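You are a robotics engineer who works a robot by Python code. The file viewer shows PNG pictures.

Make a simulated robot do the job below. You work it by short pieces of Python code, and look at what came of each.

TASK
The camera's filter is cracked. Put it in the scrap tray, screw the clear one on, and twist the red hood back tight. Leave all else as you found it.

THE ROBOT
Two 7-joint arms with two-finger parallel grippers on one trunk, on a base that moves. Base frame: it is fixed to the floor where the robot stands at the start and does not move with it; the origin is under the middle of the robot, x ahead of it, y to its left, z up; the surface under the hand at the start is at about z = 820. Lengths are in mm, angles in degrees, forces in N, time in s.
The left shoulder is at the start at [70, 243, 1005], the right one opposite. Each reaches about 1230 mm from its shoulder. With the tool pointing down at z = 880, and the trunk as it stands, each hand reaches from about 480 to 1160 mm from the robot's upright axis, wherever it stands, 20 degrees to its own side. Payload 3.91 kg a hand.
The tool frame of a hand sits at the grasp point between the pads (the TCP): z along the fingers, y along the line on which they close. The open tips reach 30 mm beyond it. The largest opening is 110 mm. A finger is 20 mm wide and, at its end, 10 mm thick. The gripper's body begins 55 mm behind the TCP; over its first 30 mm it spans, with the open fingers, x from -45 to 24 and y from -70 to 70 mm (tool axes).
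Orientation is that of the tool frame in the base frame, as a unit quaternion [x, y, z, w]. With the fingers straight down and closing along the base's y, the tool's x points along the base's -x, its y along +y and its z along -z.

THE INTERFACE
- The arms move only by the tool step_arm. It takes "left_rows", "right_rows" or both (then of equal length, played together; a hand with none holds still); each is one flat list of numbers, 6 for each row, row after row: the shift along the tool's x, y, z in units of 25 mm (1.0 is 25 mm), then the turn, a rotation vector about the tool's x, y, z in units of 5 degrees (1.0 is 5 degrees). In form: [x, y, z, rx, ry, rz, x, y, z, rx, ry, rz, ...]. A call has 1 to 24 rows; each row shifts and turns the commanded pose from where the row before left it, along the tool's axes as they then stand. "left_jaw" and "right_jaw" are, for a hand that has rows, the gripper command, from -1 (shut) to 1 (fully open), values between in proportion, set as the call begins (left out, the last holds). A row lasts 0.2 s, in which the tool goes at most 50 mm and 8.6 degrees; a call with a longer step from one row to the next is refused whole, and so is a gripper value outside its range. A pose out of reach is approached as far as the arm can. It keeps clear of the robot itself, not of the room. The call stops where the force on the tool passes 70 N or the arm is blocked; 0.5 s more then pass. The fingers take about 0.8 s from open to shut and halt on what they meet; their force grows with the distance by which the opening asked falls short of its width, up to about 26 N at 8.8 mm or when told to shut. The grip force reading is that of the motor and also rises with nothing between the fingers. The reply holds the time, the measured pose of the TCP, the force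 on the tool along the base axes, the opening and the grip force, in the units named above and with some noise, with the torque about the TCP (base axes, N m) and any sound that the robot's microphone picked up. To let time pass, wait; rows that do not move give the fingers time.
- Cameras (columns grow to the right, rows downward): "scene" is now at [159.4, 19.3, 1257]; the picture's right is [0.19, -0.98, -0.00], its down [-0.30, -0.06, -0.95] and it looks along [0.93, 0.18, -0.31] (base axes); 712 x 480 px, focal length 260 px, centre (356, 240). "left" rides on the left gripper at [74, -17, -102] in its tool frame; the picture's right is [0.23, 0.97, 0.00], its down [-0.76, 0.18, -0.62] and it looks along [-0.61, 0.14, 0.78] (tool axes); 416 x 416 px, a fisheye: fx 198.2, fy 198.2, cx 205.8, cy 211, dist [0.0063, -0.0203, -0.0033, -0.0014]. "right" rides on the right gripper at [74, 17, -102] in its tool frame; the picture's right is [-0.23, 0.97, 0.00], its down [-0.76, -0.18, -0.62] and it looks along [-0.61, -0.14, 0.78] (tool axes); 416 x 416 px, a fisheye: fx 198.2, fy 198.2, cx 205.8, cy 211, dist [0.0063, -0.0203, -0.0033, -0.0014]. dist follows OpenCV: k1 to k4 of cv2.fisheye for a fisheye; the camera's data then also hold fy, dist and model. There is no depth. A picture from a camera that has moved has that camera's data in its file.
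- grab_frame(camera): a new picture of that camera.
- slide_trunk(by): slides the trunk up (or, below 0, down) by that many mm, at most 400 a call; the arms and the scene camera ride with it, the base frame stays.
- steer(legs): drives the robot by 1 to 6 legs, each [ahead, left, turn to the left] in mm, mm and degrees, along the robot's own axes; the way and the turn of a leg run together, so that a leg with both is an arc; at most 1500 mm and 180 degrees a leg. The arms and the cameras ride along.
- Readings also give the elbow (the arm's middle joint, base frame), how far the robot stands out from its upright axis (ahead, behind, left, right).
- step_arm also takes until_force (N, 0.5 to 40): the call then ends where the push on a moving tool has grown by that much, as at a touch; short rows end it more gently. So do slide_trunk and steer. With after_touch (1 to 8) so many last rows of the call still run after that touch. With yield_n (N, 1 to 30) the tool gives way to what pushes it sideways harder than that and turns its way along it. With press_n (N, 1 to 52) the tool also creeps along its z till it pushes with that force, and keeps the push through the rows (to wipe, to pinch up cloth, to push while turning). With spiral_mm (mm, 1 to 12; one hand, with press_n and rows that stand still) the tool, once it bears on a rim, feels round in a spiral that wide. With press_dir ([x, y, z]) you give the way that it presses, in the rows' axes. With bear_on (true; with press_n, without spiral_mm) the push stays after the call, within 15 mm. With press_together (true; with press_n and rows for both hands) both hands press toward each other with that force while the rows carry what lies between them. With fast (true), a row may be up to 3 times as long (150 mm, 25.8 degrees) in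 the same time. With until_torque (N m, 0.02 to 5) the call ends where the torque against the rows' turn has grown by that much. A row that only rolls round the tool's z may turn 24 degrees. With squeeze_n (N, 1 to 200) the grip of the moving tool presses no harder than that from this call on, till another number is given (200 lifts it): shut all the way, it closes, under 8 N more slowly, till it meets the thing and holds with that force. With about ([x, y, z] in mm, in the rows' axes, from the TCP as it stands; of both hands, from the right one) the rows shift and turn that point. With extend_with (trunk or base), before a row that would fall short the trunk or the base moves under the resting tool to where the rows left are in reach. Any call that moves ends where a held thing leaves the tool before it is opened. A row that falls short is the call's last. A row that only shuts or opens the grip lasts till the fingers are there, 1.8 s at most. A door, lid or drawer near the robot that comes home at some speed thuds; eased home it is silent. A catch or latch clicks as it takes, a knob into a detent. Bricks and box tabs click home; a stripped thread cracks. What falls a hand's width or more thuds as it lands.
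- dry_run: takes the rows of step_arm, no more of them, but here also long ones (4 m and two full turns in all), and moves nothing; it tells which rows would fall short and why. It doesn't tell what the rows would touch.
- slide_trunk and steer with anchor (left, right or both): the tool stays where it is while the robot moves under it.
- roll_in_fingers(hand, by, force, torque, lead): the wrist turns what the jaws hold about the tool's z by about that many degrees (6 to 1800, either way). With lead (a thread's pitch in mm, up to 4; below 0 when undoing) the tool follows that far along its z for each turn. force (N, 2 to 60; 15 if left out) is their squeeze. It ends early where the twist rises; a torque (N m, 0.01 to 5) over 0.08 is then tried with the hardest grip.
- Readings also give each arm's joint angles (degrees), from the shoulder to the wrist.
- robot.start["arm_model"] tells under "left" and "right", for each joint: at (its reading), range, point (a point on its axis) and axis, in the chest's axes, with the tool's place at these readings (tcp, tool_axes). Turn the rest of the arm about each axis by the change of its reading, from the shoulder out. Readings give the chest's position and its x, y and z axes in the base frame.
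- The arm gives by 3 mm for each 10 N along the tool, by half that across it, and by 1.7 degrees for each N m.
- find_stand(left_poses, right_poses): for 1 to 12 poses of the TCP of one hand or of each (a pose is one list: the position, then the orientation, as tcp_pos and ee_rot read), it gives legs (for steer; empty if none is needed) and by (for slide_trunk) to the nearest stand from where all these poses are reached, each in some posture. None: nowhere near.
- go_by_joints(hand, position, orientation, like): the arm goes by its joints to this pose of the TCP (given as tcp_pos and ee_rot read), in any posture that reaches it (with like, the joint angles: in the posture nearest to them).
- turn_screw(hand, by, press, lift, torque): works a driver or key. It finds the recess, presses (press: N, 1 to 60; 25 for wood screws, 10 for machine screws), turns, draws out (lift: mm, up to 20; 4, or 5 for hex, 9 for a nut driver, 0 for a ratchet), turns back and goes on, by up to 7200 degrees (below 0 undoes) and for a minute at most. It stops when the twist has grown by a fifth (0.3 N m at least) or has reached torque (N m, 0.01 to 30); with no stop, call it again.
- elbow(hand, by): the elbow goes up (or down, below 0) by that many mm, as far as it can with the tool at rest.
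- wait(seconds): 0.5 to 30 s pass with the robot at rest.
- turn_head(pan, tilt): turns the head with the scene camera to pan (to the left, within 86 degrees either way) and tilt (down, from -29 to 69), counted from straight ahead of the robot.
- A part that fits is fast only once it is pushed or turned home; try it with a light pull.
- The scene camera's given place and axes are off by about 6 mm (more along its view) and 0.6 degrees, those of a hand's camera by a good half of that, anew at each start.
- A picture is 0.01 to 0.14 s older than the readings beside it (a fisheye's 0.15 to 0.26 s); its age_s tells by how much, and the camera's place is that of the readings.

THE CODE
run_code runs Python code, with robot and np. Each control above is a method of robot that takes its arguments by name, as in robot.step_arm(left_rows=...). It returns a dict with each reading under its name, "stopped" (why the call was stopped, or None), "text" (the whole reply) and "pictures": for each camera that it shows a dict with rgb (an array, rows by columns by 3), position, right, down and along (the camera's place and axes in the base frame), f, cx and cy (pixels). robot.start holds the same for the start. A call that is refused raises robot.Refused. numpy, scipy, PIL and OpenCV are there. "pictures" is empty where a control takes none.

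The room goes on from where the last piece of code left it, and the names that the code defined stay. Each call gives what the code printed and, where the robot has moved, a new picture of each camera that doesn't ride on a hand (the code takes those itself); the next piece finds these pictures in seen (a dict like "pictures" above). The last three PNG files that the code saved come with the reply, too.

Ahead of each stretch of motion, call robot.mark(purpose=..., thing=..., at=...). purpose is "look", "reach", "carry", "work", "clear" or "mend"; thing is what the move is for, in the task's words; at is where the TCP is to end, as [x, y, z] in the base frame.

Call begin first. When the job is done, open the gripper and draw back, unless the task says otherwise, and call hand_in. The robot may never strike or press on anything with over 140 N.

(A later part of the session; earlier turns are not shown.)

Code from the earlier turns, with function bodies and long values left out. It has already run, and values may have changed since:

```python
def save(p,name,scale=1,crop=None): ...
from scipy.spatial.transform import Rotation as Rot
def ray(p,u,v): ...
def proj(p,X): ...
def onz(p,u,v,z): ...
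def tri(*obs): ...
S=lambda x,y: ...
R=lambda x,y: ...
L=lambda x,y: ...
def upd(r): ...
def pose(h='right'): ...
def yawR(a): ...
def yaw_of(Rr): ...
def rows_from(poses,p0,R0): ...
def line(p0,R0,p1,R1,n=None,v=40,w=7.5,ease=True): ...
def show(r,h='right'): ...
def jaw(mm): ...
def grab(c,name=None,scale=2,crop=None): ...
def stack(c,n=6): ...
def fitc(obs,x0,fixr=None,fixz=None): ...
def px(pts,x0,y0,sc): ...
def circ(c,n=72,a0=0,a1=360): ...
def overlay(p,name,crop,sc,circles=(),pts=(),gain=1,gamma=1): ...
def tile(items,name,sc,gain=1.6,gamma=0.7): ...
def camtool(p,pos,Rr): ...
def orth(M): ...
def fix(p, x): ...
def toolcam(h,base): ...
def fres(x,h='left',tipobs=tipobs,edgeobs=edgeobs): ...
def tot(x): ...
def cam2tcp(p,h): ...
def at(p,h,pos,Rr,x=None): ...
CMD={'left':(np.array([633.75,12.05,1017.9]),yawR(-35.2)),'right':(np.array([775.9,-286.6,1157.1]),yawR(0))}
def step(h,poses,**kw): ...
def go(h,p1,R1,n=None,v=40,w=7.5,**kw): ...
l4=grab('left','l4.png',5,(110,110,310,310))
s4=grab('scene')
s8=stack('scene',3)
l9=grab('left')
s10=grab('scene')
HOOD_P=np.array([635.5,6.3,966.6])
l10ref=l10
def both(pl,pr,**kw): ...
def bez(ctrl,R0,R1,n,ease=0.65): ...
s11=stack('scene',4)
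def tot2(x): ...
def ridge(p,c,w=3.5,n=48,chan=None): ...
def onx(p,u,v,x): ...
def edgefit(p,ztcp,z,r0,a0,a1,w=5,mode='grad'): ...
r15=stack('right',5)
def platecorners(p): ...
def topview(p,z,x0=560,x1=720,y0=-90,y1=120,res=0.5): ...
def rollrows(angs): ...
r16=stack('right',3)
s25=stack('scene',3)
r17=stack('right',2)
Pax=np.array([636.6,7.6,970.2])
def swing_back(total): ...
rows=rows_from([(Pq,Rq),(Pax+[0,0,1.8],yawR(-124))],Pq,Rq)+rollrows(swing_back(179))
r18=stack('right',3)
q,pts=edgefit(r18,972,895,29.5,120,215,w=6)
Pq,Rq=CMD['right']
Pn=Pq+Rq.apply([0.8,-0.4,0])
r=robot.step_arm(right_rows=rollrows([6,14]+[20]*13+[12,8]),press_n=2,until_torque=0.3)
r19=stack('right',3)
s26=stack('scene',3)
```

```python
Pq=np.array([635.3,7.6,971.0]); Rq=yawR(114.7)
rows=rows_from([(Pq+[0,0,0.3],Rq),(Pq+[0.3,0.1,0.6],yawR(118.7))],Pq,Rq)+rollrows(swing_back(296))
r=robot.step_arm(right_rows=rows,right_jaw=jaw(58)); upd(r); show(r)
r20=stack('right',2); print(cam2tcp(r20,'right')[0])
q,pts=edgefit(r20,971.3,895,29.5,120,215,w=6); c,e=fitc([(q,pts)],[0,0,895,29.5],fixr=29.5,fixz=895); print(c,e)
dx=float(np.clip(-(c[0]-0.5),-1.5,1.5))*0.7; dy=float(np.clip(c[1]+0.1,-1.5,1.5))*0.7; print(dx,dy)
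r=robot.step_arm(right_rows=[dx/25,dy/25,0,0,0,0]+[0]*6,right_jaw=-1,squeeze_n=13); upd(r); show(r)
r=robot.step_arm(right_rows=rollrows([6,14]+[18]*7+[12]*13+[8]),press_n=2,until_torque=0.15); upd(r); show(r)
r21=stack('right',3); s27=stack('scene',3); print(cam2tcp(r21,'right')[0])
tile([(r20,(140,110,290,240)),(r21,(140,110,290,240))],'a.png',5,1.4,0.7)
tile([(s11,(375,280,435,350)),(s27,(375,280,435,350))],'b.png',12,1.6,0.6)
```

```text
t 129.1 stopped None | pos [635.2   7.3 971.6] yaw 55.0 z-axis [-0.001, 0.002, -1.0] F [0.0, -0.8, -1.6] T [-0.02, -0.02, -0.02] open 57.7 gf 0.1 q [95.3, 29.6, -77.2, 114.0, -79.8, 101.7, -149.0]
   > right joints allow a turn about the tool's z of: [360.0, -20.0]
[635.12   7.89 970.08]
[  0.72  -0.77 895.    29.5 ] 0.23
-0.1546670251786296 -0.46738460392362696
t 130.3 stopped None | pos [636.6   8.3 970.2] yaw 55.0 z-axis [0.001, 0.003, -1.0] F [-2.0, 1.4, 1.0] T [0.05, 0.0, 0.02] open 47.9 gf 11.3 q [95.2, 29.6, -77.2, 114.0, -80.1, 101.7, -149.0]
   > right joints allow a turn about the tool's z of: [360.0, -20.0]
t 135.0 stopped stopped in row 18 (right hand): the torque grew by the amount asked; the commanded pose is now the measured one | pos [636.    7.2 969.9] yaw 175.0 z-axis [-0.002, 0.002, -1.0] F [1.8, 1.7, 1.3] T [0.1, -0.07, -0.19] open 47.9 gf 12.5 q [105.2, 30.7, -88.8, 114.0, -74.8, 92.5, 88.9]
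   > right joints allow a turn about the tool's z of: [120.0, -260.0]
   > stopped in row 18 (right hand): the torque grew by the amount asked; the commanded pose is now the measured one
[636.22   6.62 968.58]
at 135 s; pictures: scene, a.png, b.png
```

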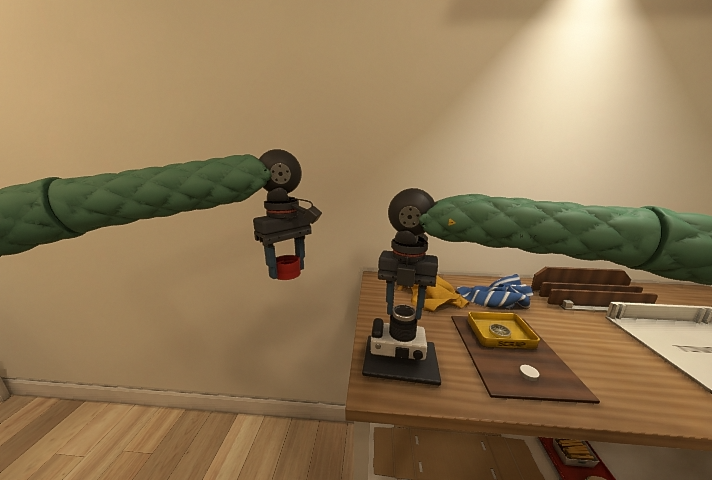

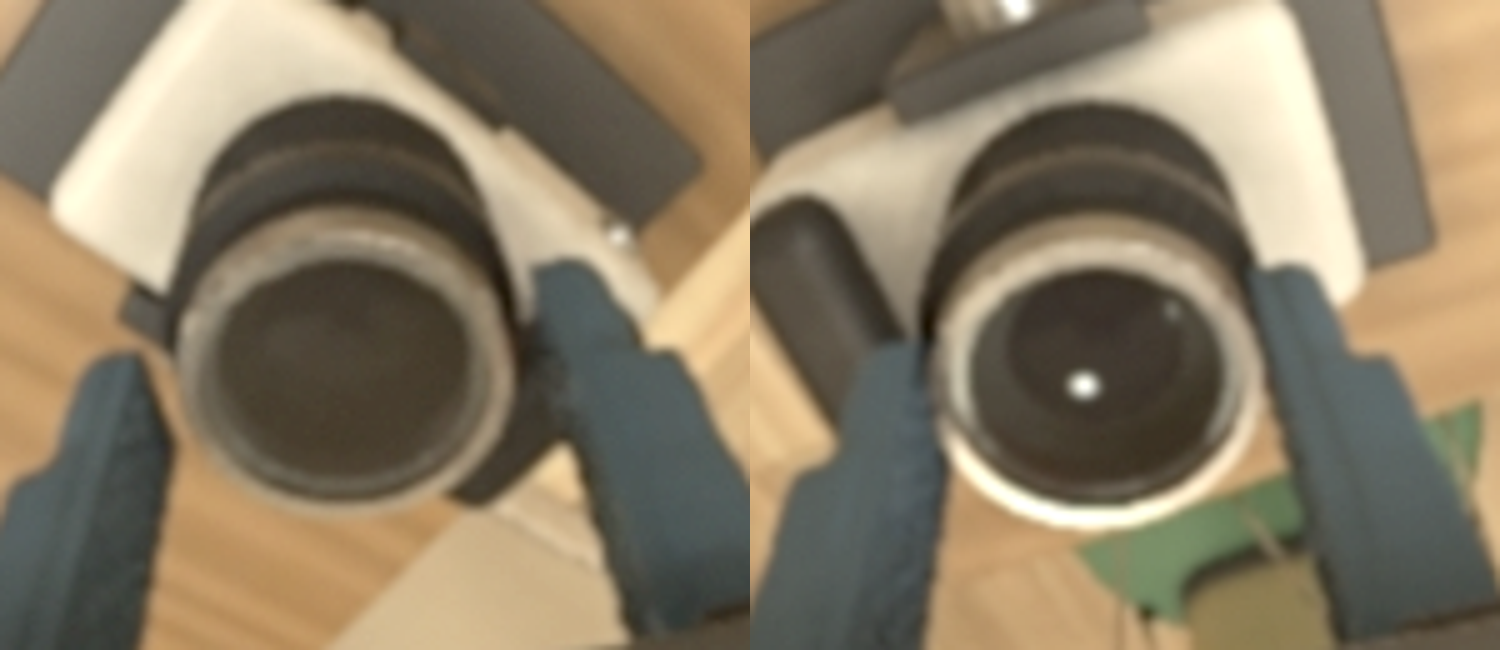

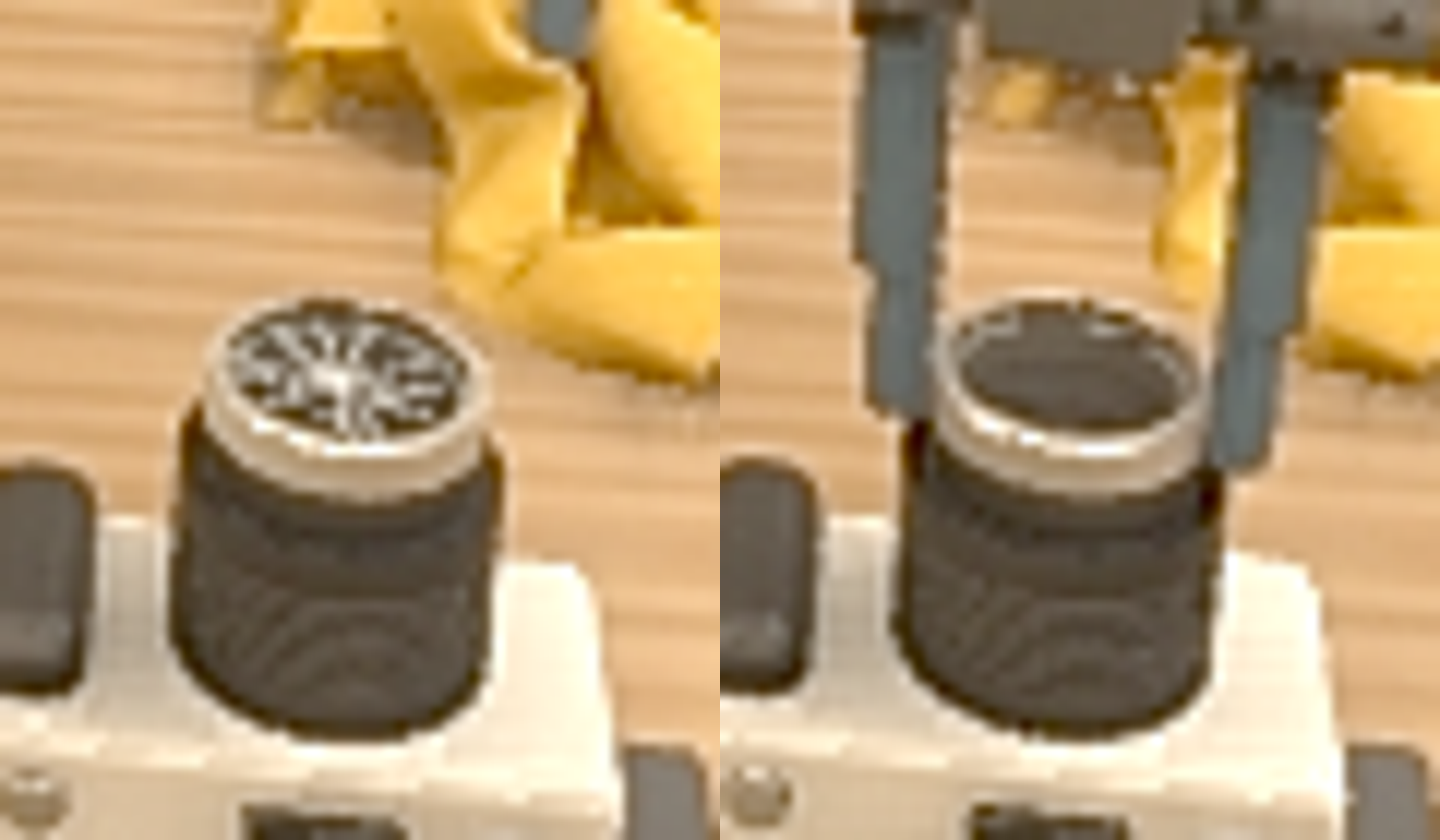

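```python
r=robot.step_arm(right_rows=rollrows([0.5,0.5]+[1.5]*16),right_jaw=-1,squeeze_n=24,until_torque=0.55); upd(r); show(r)
s28=stack('scene',2); r22=stack('right',2)
tile([(r21,(110,80,320,240)),(r22,(110,80,320,240))],'a.png',4,1.4,0.7)
```

```text
t 140.9 stopped None | pos [635.9   7.  971.3] yaw 151.3 z-axis [-0.004, -0.001, -1.0] F [0.3, 0.4, 1.0] T [0.07, 0.0, 0.49] open 47.6 gf 25.3 q [106.6, 30.6, -90.4, 113.8, -73.8, 91.5, 112.1]
   > right joints allow a turn about the tool's z of: [60.0, -280.0]
at 141 s; pictures: scene, a.png
```

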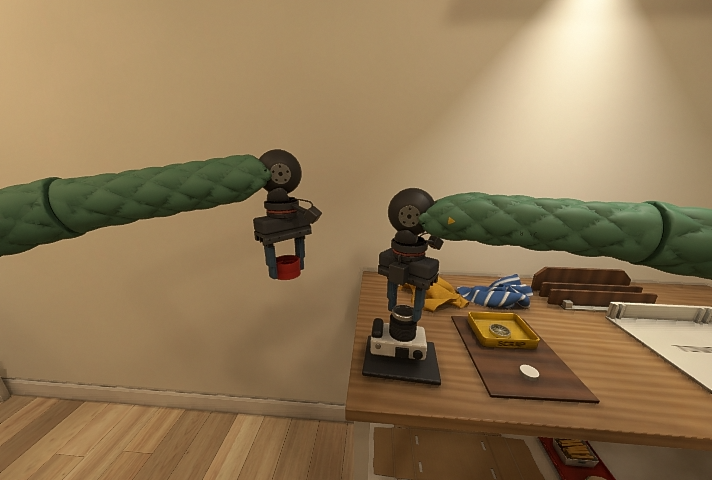

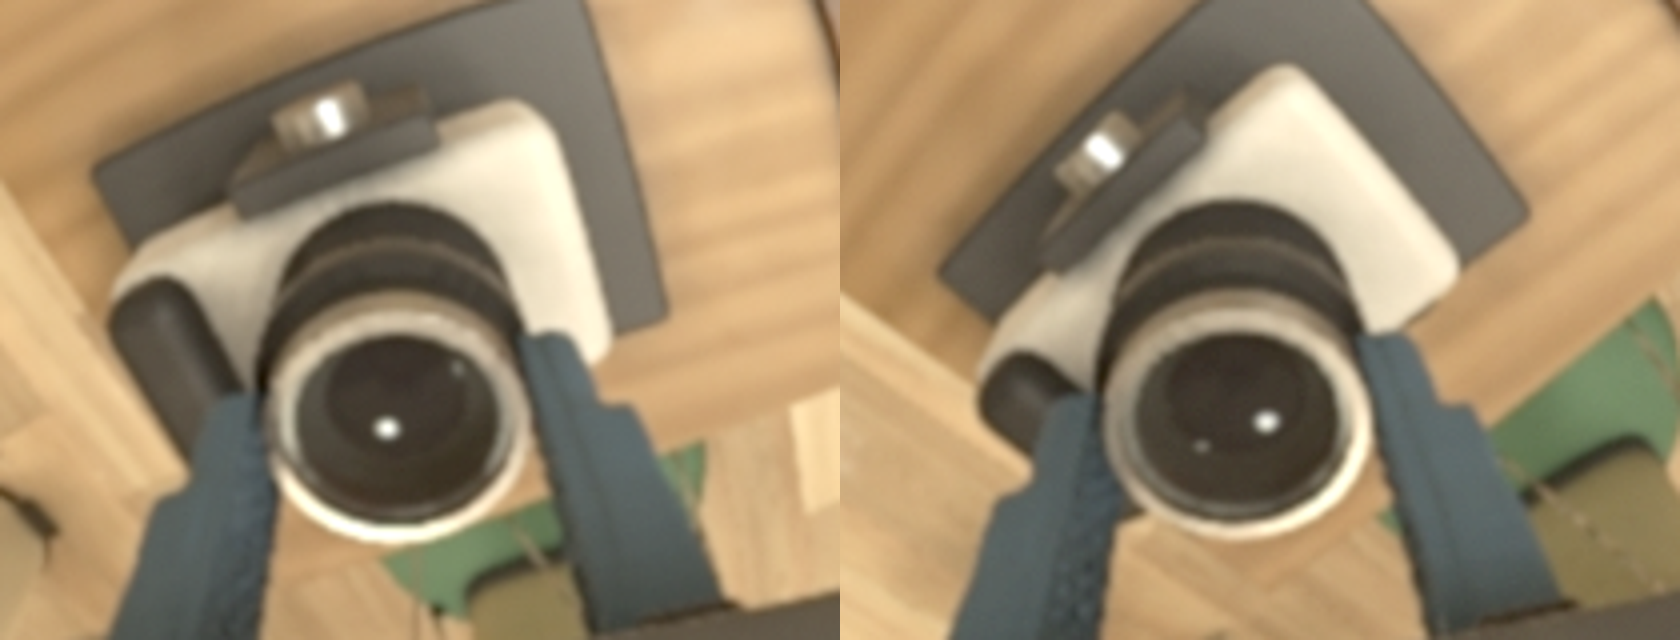

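```python
print(cam2tcp(r22,'right')[0])
r=robot.step_arm(right_rows=[0,0,0,0,0,-0.1, 0,0,-0.11,0,0,-1.0],right_jaw=jaw(55)); upd(r); show(r)
r=robot.step_arm(right_rows=[0]*12,right_jaw=-1,squeeze_n=24); upd(r); show(r)
r23=stack('right',2); print(cam2tcp(r23,'right')[0])
r=robot.step_arm(right_rows=rollrows([1.0]*10),until_torque=0.45); upd(r); show(r)
s28=stack('scene',2); r24=stack('right',2)
tile([(r23,(110,80,320,240)),(r24,(110,80,320,240))],'a.png',4,1.4,0.7)
tile([(s11,(375,280,435,350)),(s28,(375,280,435,350))],'b.png',12,1.6,0.6)
```

```text
[636.02   6.79 968.87]
t 142.1 stopped None | pos [637.1   8.2 971.2] yaw 155.8 z-axis [0.001, 0.004, -1.0] F [-0.5, -0.5, -0.1] T [0.01, 0.0, -0.01] open 54.3 gf 0.1 q [106.9, 30.6, -90.4, 113.8, -74.0, 91.3, 107.7]
   > right joints allow a turn about the tool's z of: [70.0, -280.0]
t 143.1 stopped None | pos [637.7   6.1 973. ] yaw 155.8 z-axis [-0.0, -0.002, -1.0] F [-1.8, -2.7, -0.4] T [-0.05, 0.0, 0.04] open 47.2 gf 26.4 q [106.9, 30.6, -90.5, 113.7, -73.9, 91.5, 107.6]
   > right joints allow a turn about the tool's z of: [70.0, -280.0]
[636.98   6.14 970.59]
t 144.2 stopped stopped in row 4 (right hand): the torque grew by the amount asked; the commanded pose is now the measured one | pos [637.    7.8 972. ] yaw 154.8 z-axis [0.0, 0.0, -1.0] F [-1.6, 1.3, 0.9] T [0.04, 0.01, -0.11] open 47.3 gf 26.1 q [106.8, 30.7, -90.5, 113.8, -73.9, 91.4, 108.5]
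   > right joints allow a turn about the tool's z of: [100.0, -280.0]
   > stopped in row 4 (right hand): the torque grew by the amount asked; the commanded pose is now the measured one
at 144 s; pictures: scene, a.png, b.png
```

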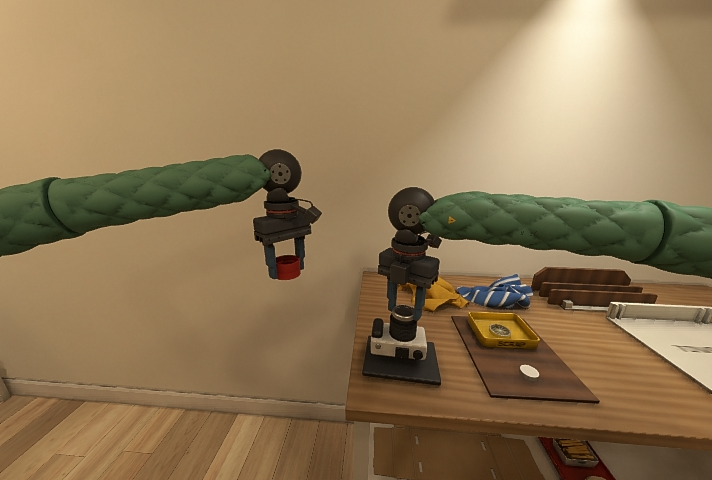

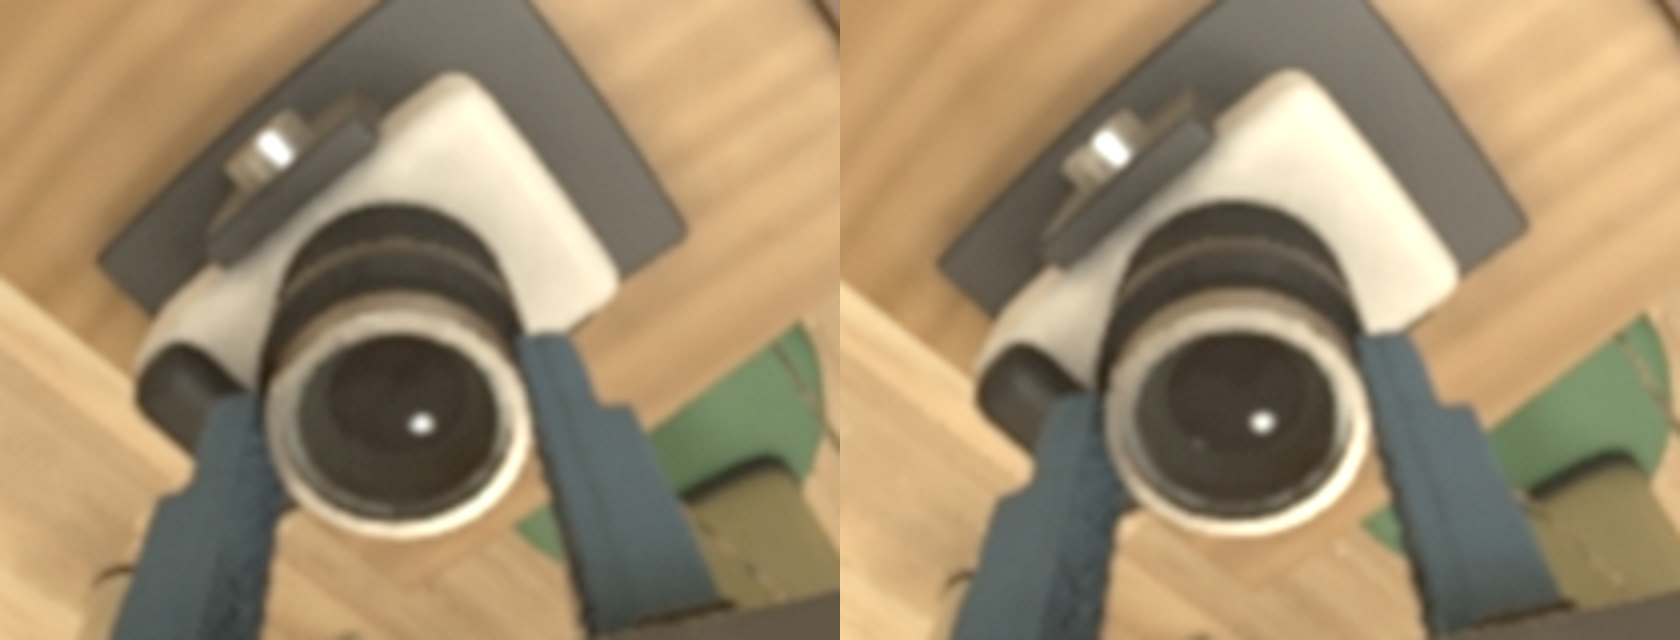

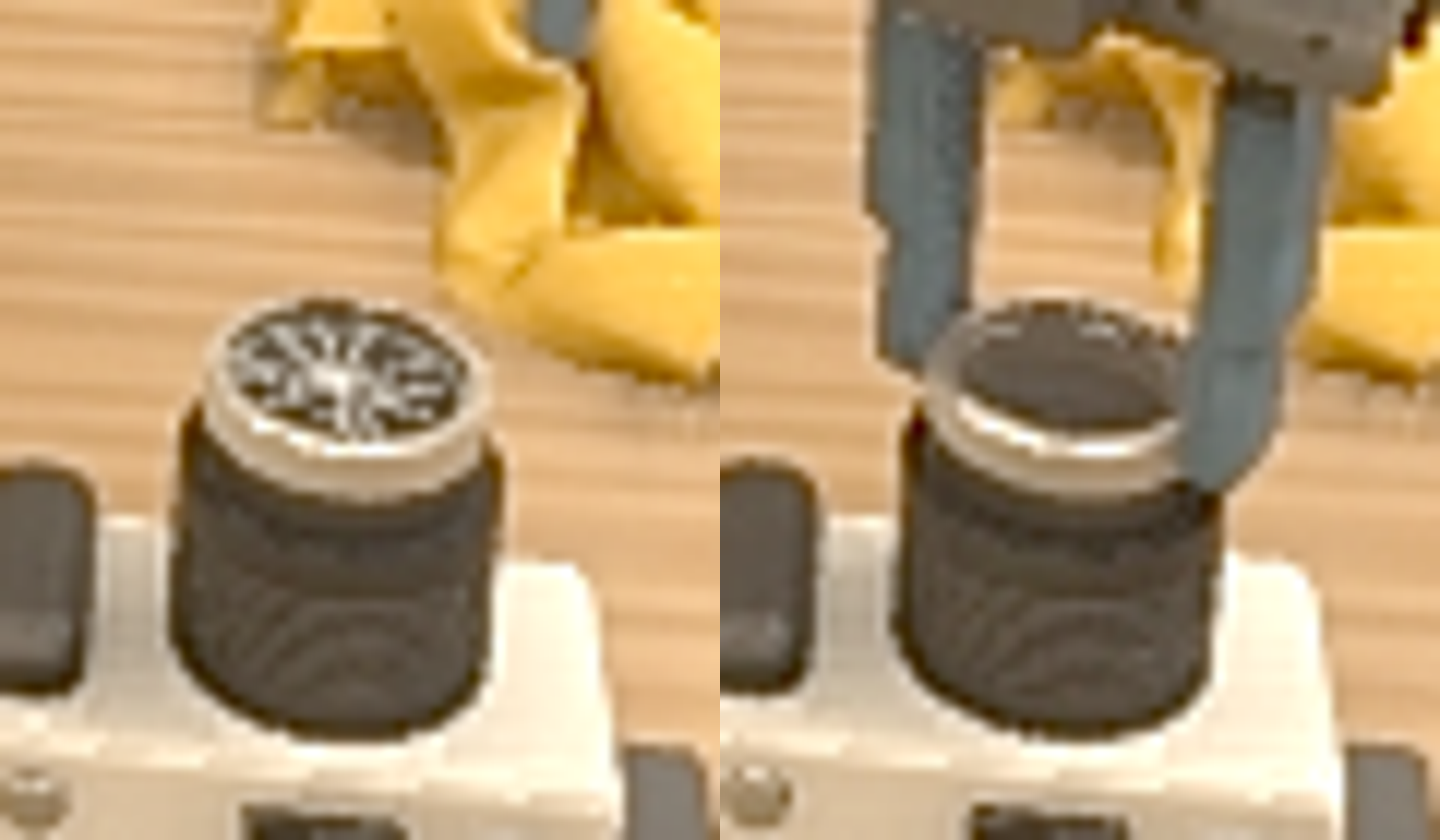

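```python
Pq=np.array([637,7,971.8]); Rq=yawR(154.8); CMD['right']=(Pq,Rq)
robot.mark(purpose='clear',thing='clear filter',at=[680,-260,1060])
step('right',[(Pq,Rq),(Pq+[0,0,3],Rq)],right_jaw=jaw(72))
Pq,Rq=CMD['right']; Pl,Rl=CMD['left']
pr=bez([Pq,Pq+[0,0,70],[645,-70,1060],[680,-270,1060]],Rq,yawR(154.8+70),12)
pl=[(Pl,Rl)]*3+bez([Pl,HOOD_P+[0,20,75],HOOD_P+[0,0,37]],Rl,Rl,12)
robot.mark(purpose='carry',thing='red hood',at=[635.5,6.3,967])
print(robot.dry_run(left_rows=rows_from(pl,Pl,Rl),right_rows=rows_from(pr+[pr[-1]]*3,Pq,Rq))['text'])
print(min(np.linalg.norm(a[0]-b[0]) for a,b in zip(pl,pr+[pr[-1]]*3)))
both(pl,pr)
l11=stack('left',3); s29=stack('scene',3); print(cam2tcp(l11,'left')[0],cam2tcp(l10ref,'left')[0])
tile([(l10ref,(140,100,280,250)),(l11,(140,100,280,250))],'a.png',5,1.8,0.6)
tile([(s10,(375,270,435,345)),(s29,(375,270,435,345))],'b.png',12,1.6,0.6)
```

```text
t 145.5 stopped None | pos [637.5   7.8 976.2] yaw 154.8 z-axis [-0.002, 0.0, -1.0] F [0.3, 0.6, -0.5] T [0.03, 0.01, -0.06] open 72.4 gf 0.0 q [107.0, 30.7, -90.3, 113.7, -73.7, 91.7, 108.4]
   > right joints allow a turn about the tool's z of: [100.0, -280.0]
every row is in reach
268.29156654008733
t 149.7 stopped None | pos [ 637.     8.3 1005.8] yaw 56.3 z-axis [0.003, -0.001, -1.0] F [0.5, 0.5, -0.5] T [-0.01, 0.0, 0.0] open 57.1 gf 25.7 q [113.8, 31.9, -94.7, 113.4, 111.0, -89.2, 136.7]
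   > left joints allow a turn about the tool's z of: [310.0, -40.0]
   > right joints allow a turn about the tool's z of: [160.0, -180.0]
t 149.7 stopped None | pos [ 680.8 -271.1 1061.7] yaw -135.2 z-axis [0.003, -0.001, -1.0] F [0.7, -0.2, -0.6] T [0.0, 0.01, -0.01] open 72.4 gf 0.0 q [108.1, 54.7, -83.9, 111.1, -72.9, 105.1, 14.4]
   > left joints allow a turn about the tool's z of: [310.0, -40.0]
   > right joints allow a turn about the tool's z of: [160.0, -180.0]
[ 637.78    7.53 1005.57] [ 636.17    7.21 1003.61]
at 150 s; pictures: scene, a.png, b.png
```

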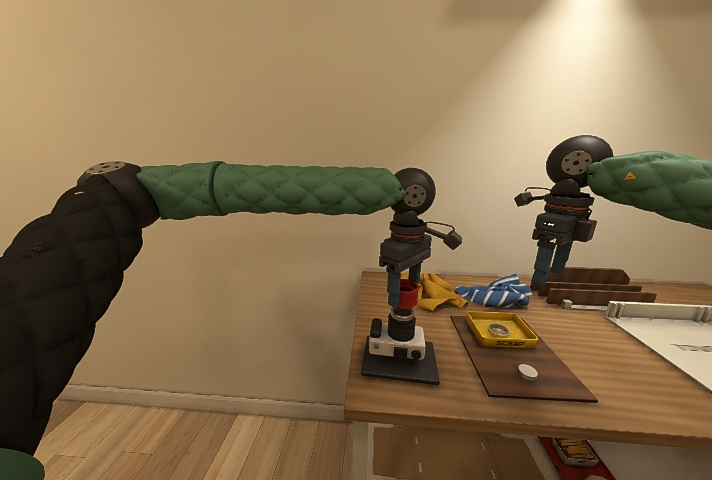

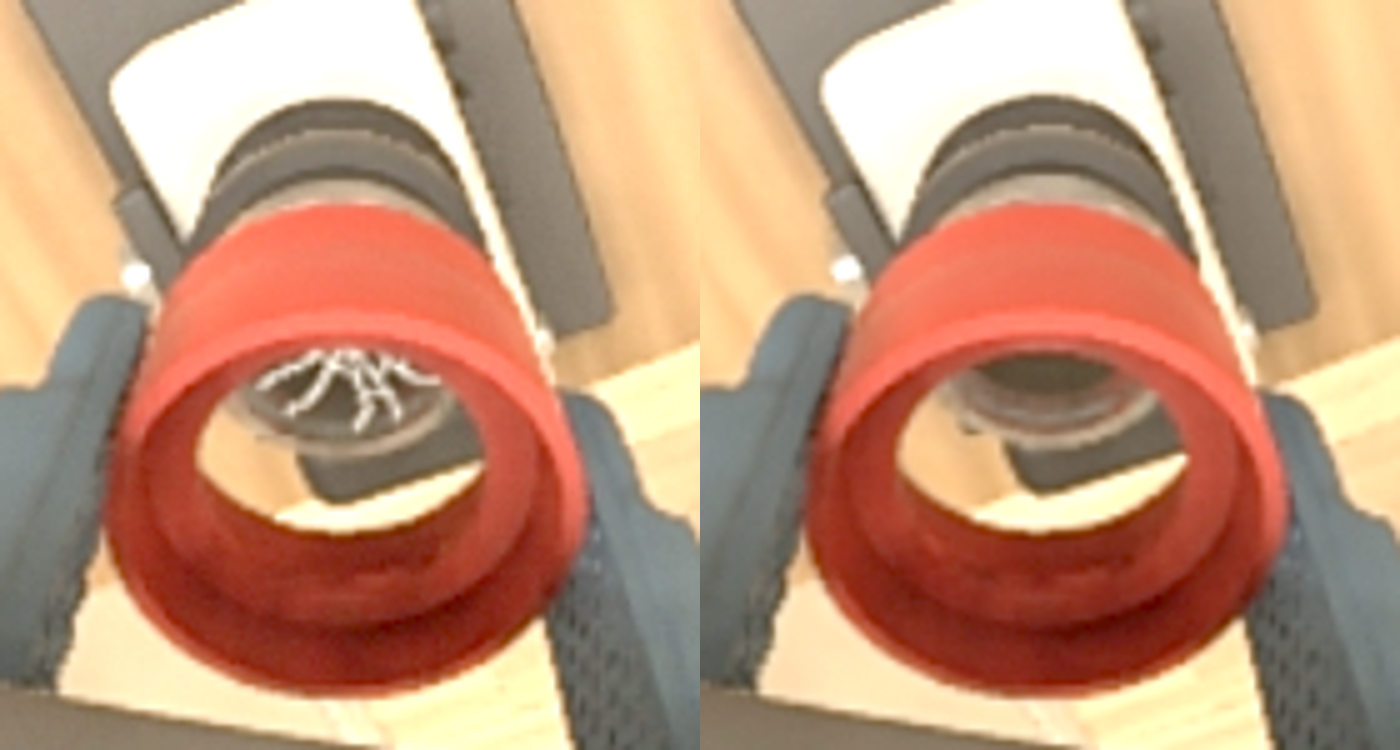

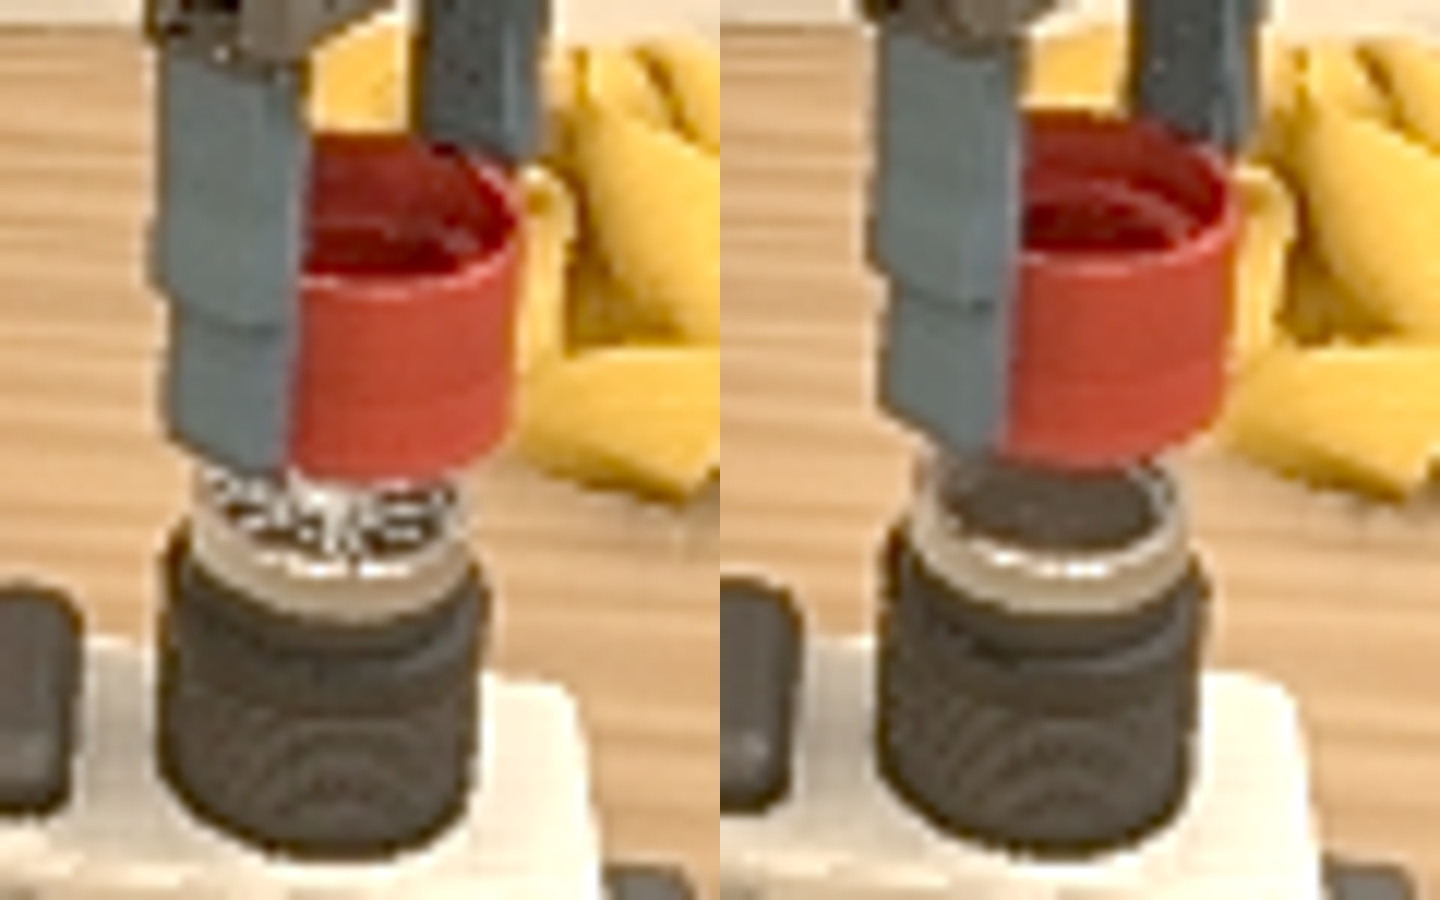

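```python
Pl,Rl=CMD['left']; Pn=Pl+[-1.2,0.4,0]
r=step('left',[(Pn+[0,0,-dz],Rl) for dz in (4,8,11,14,17,20,24,28,32,35,38,40,42,44)],until_force=4)
l12=stack('left',2); s30=stack('scene',3); print(cam2tcp(l12,'left')[0])
tile([(l9,(140,100,280,250)),(l12,(140,100,280,250))],'a.png',5,1.8,0.6)
tile([(s8,(375,280,435,350)),(s30,(375,280,435,350))],'b.png',12,1.6,0.6)
```

```text
t 152.3 stopped stopped in row 11 (left hand): the force on the tool changed by as much as was asked; the commanded pose now lies on the row's line, as far along as the tool got | pos [635.7   7.5 972.4] yaw 56.1 z-axis [0.0, 0.0, -1.0] F [-2.8, 0.1, -1.3] T [0.03, 0.1, 0.02] open 57.1 gf 26.0 q [111.6, 32.0, -95.8, 114.6, 108.5, -87.6, 137.4]
   > left joints allow a turn about the tool's z of: [310.0, -70.0]
   > stopped in row 11 (left hand): the force on the tool changed by as much as was asked; the commanded pose now lies on the row's line, as far along as the tool got
[638.14   6.56 971.81]
at 152 s; pictures: scene, a.png, b.png
```

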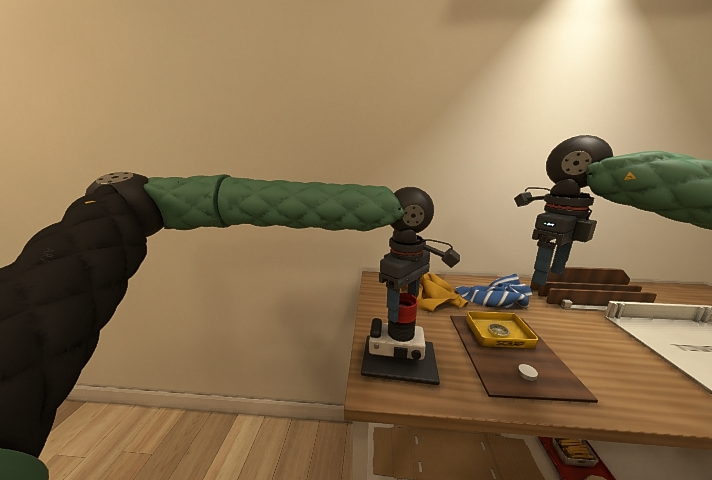

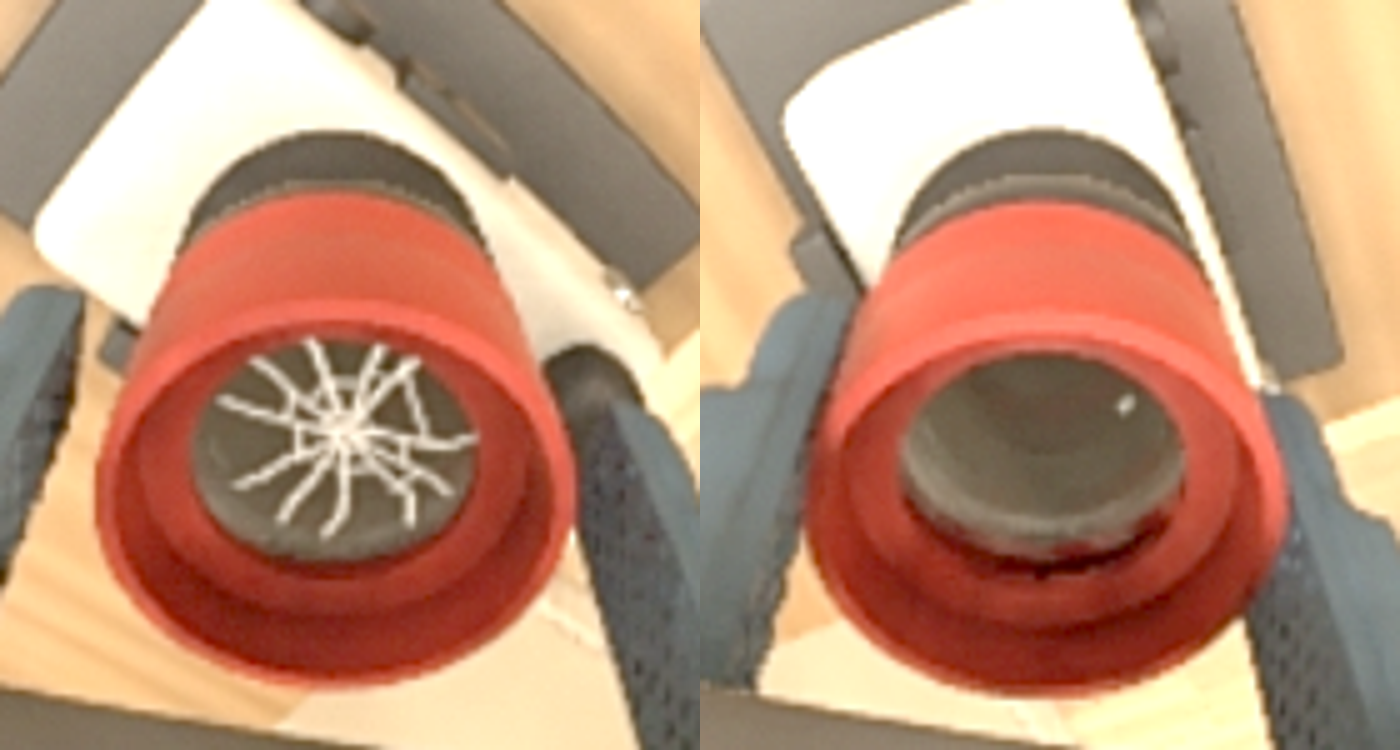

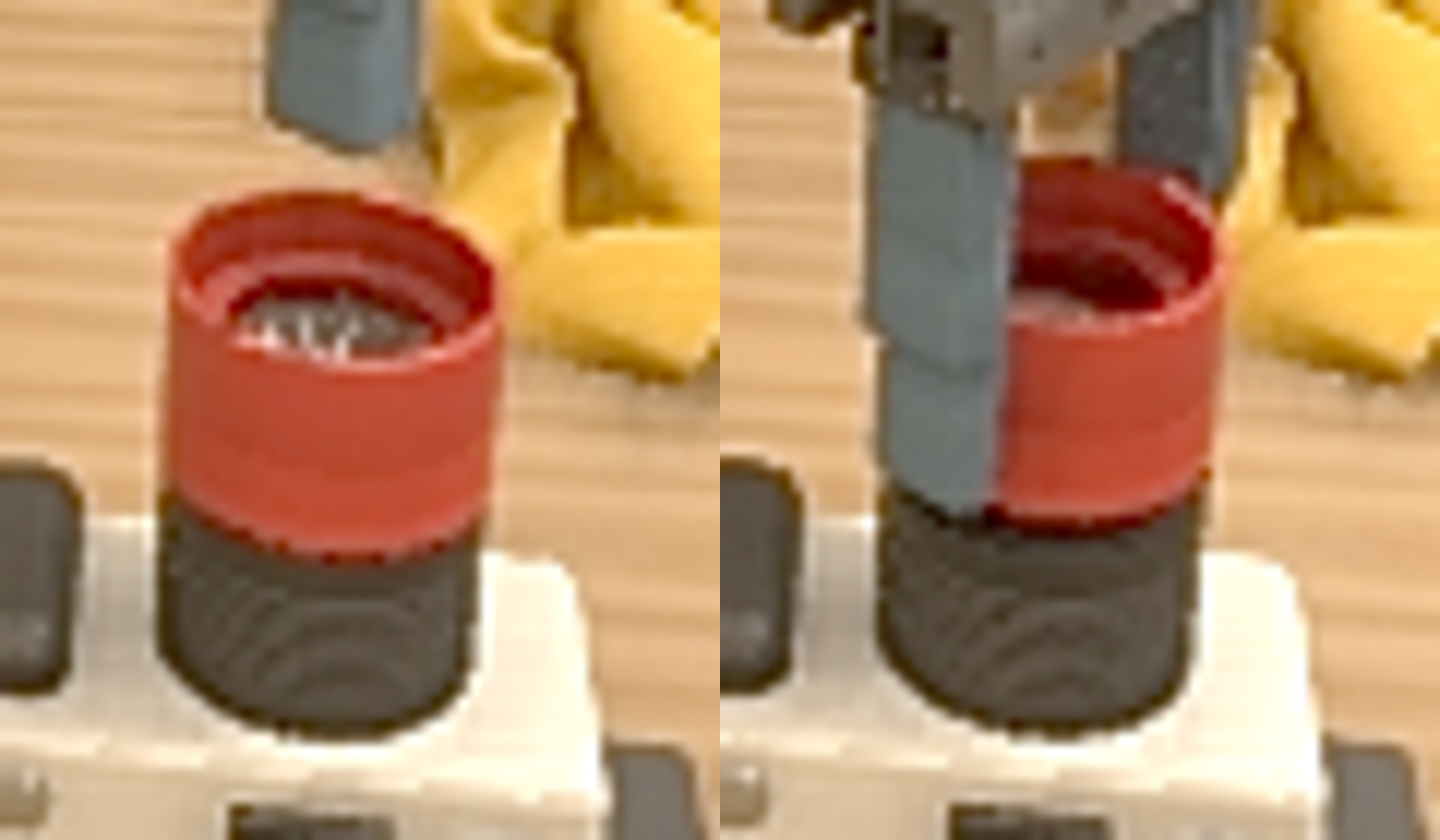

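```python
Pl,Rl=pose('left')
d=Rl.inv().apply([-0.6,0,0])/25
r=robot.step_arm(left_rows=[d[0],d[1],0,0,0,0]+[0]*6*5,press_n=5); upd(r); show(r,'left')
l13=stack('left',2); s31=stack('scene',3); print(cam2tcp(l13,'left')[0])
tile([(l12,(140,100,280,250)),(l13,(140,100,280,250))],'a.png',5,1.8,0.6)
tile([(s8,(375,280,435,350)),(s31,(375,280,435,350))],'b.png',12,1.6,0.6)
```

```text
t 153.7 stopped None | pos [636.4   7.5 966.1] yaw 56.1 z-axis [0.001, -0.002, -1.0] F [-1.1, -0.2, 3.4] T [0.04, 0.05, -0.03] open 57.1 gf 26.3 q [111.2, 32.1, -96.0, 114.9, 107.9, -87.2, 137.7]
   > left joints allow a turn about the tool's z of: [310.0, -70.0]
[635.91   7.62 965.78]
at 154 s; pictures: scene, a.png, b.png
```

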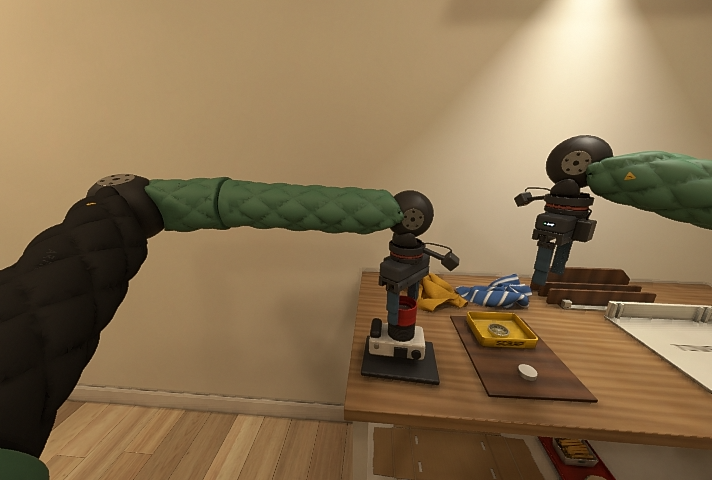

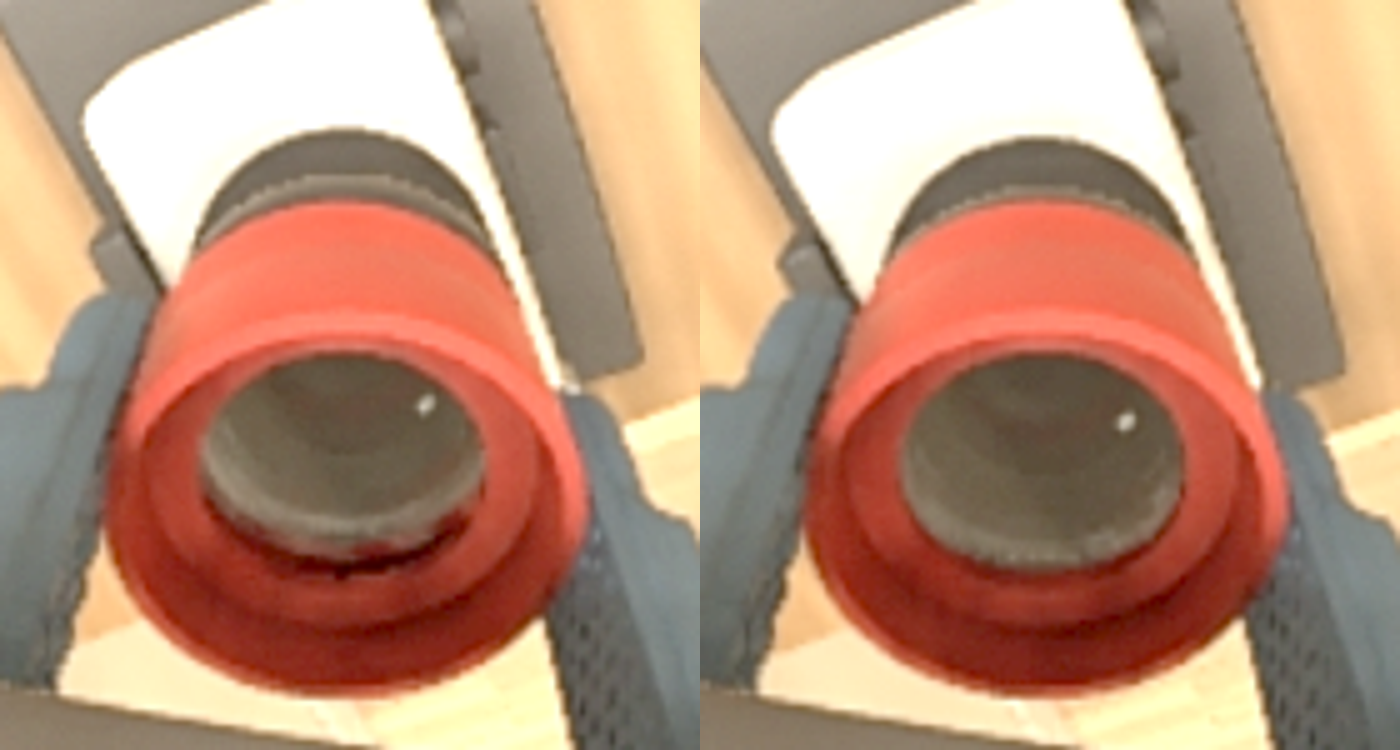

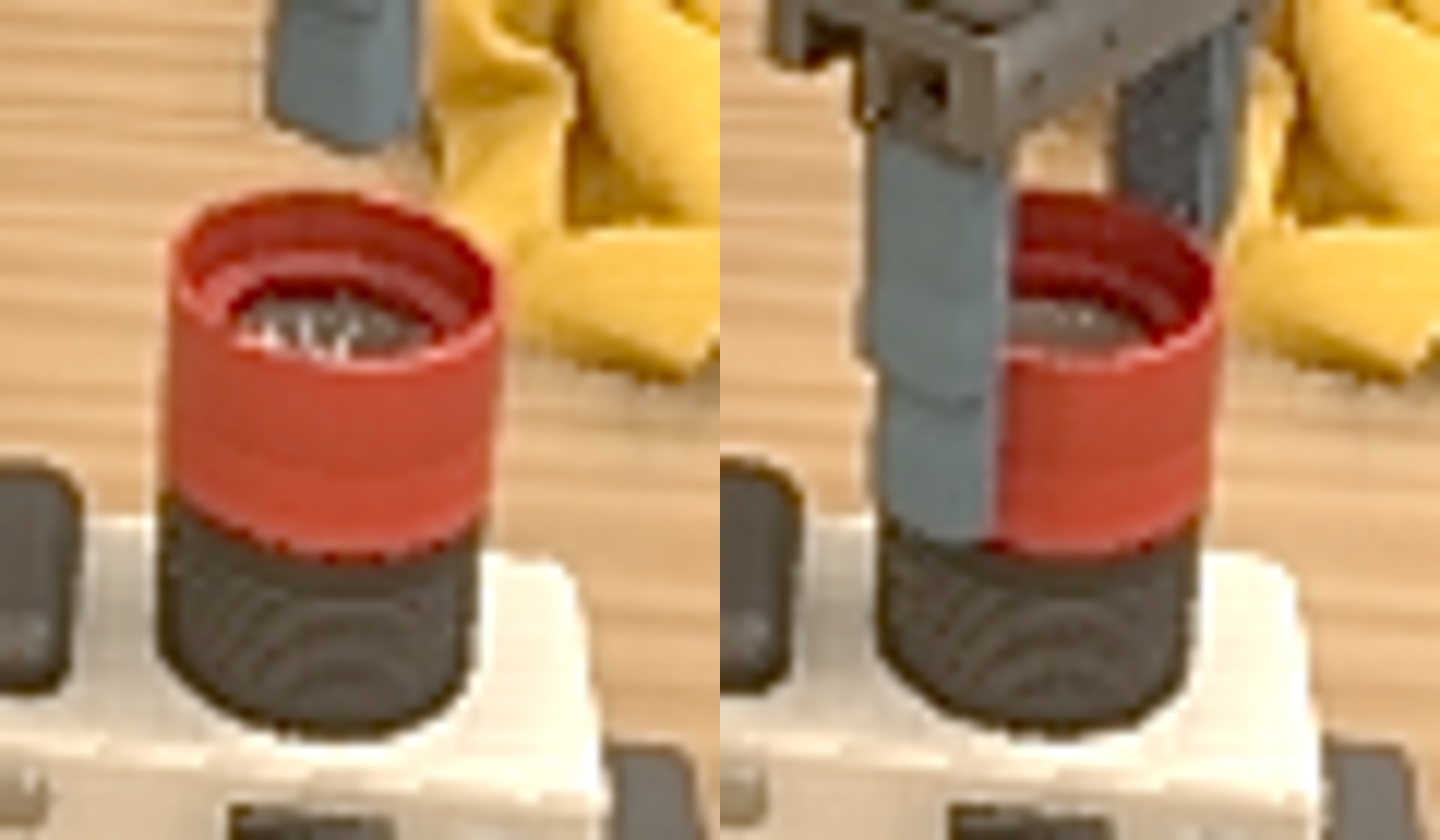

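```python
robot.mark(purpose='work',thing='red hood',at=[636,7.5,965.5])
r=robot.step_arm(left_rows=rollrows([4,8,10,10,10,8]+[5]*18),press_n=4,until_torque=0.25); upd(r); show(r,'left')
l14=stack('left',2); s32=stack('scene',3); print(cam2tcp(l14,'left')[0])
tile([(l4,(140,100,280,250)),(l14,(140,100,280,250))],'a.png',5,1.8,0.6)
tile([(s4,(355,280,455,395)),(s32,(355,280,455,395))],'b.png',7,1.6,0.6)
```

```text
t 157.8 stopped stopped in row 15 (left hand): the torque grew by the amount asked; the commanded pose is now the measured one | pos [635.6   7.9 966.3] yaw -33.7 z-axis [0.001, 0.002, -1.0] F [0.4, -0.8, 0.9] T [-0.04, -0.04, -0.02] open 57.1 gf 26.0 q [102.7, 32.2, -86.3, 115.0, 103.7, -94.7, 50.0]
   > left joints allow a turn about the tool's z of: [220.0, -160.0]
   > stopped in row 15 (left hand): the torque grew by the amount asked; the commanded pose is now the measured one
[636.32   5.84 964.89]
at 158 s; pictures: scene, a.png, b.png
```

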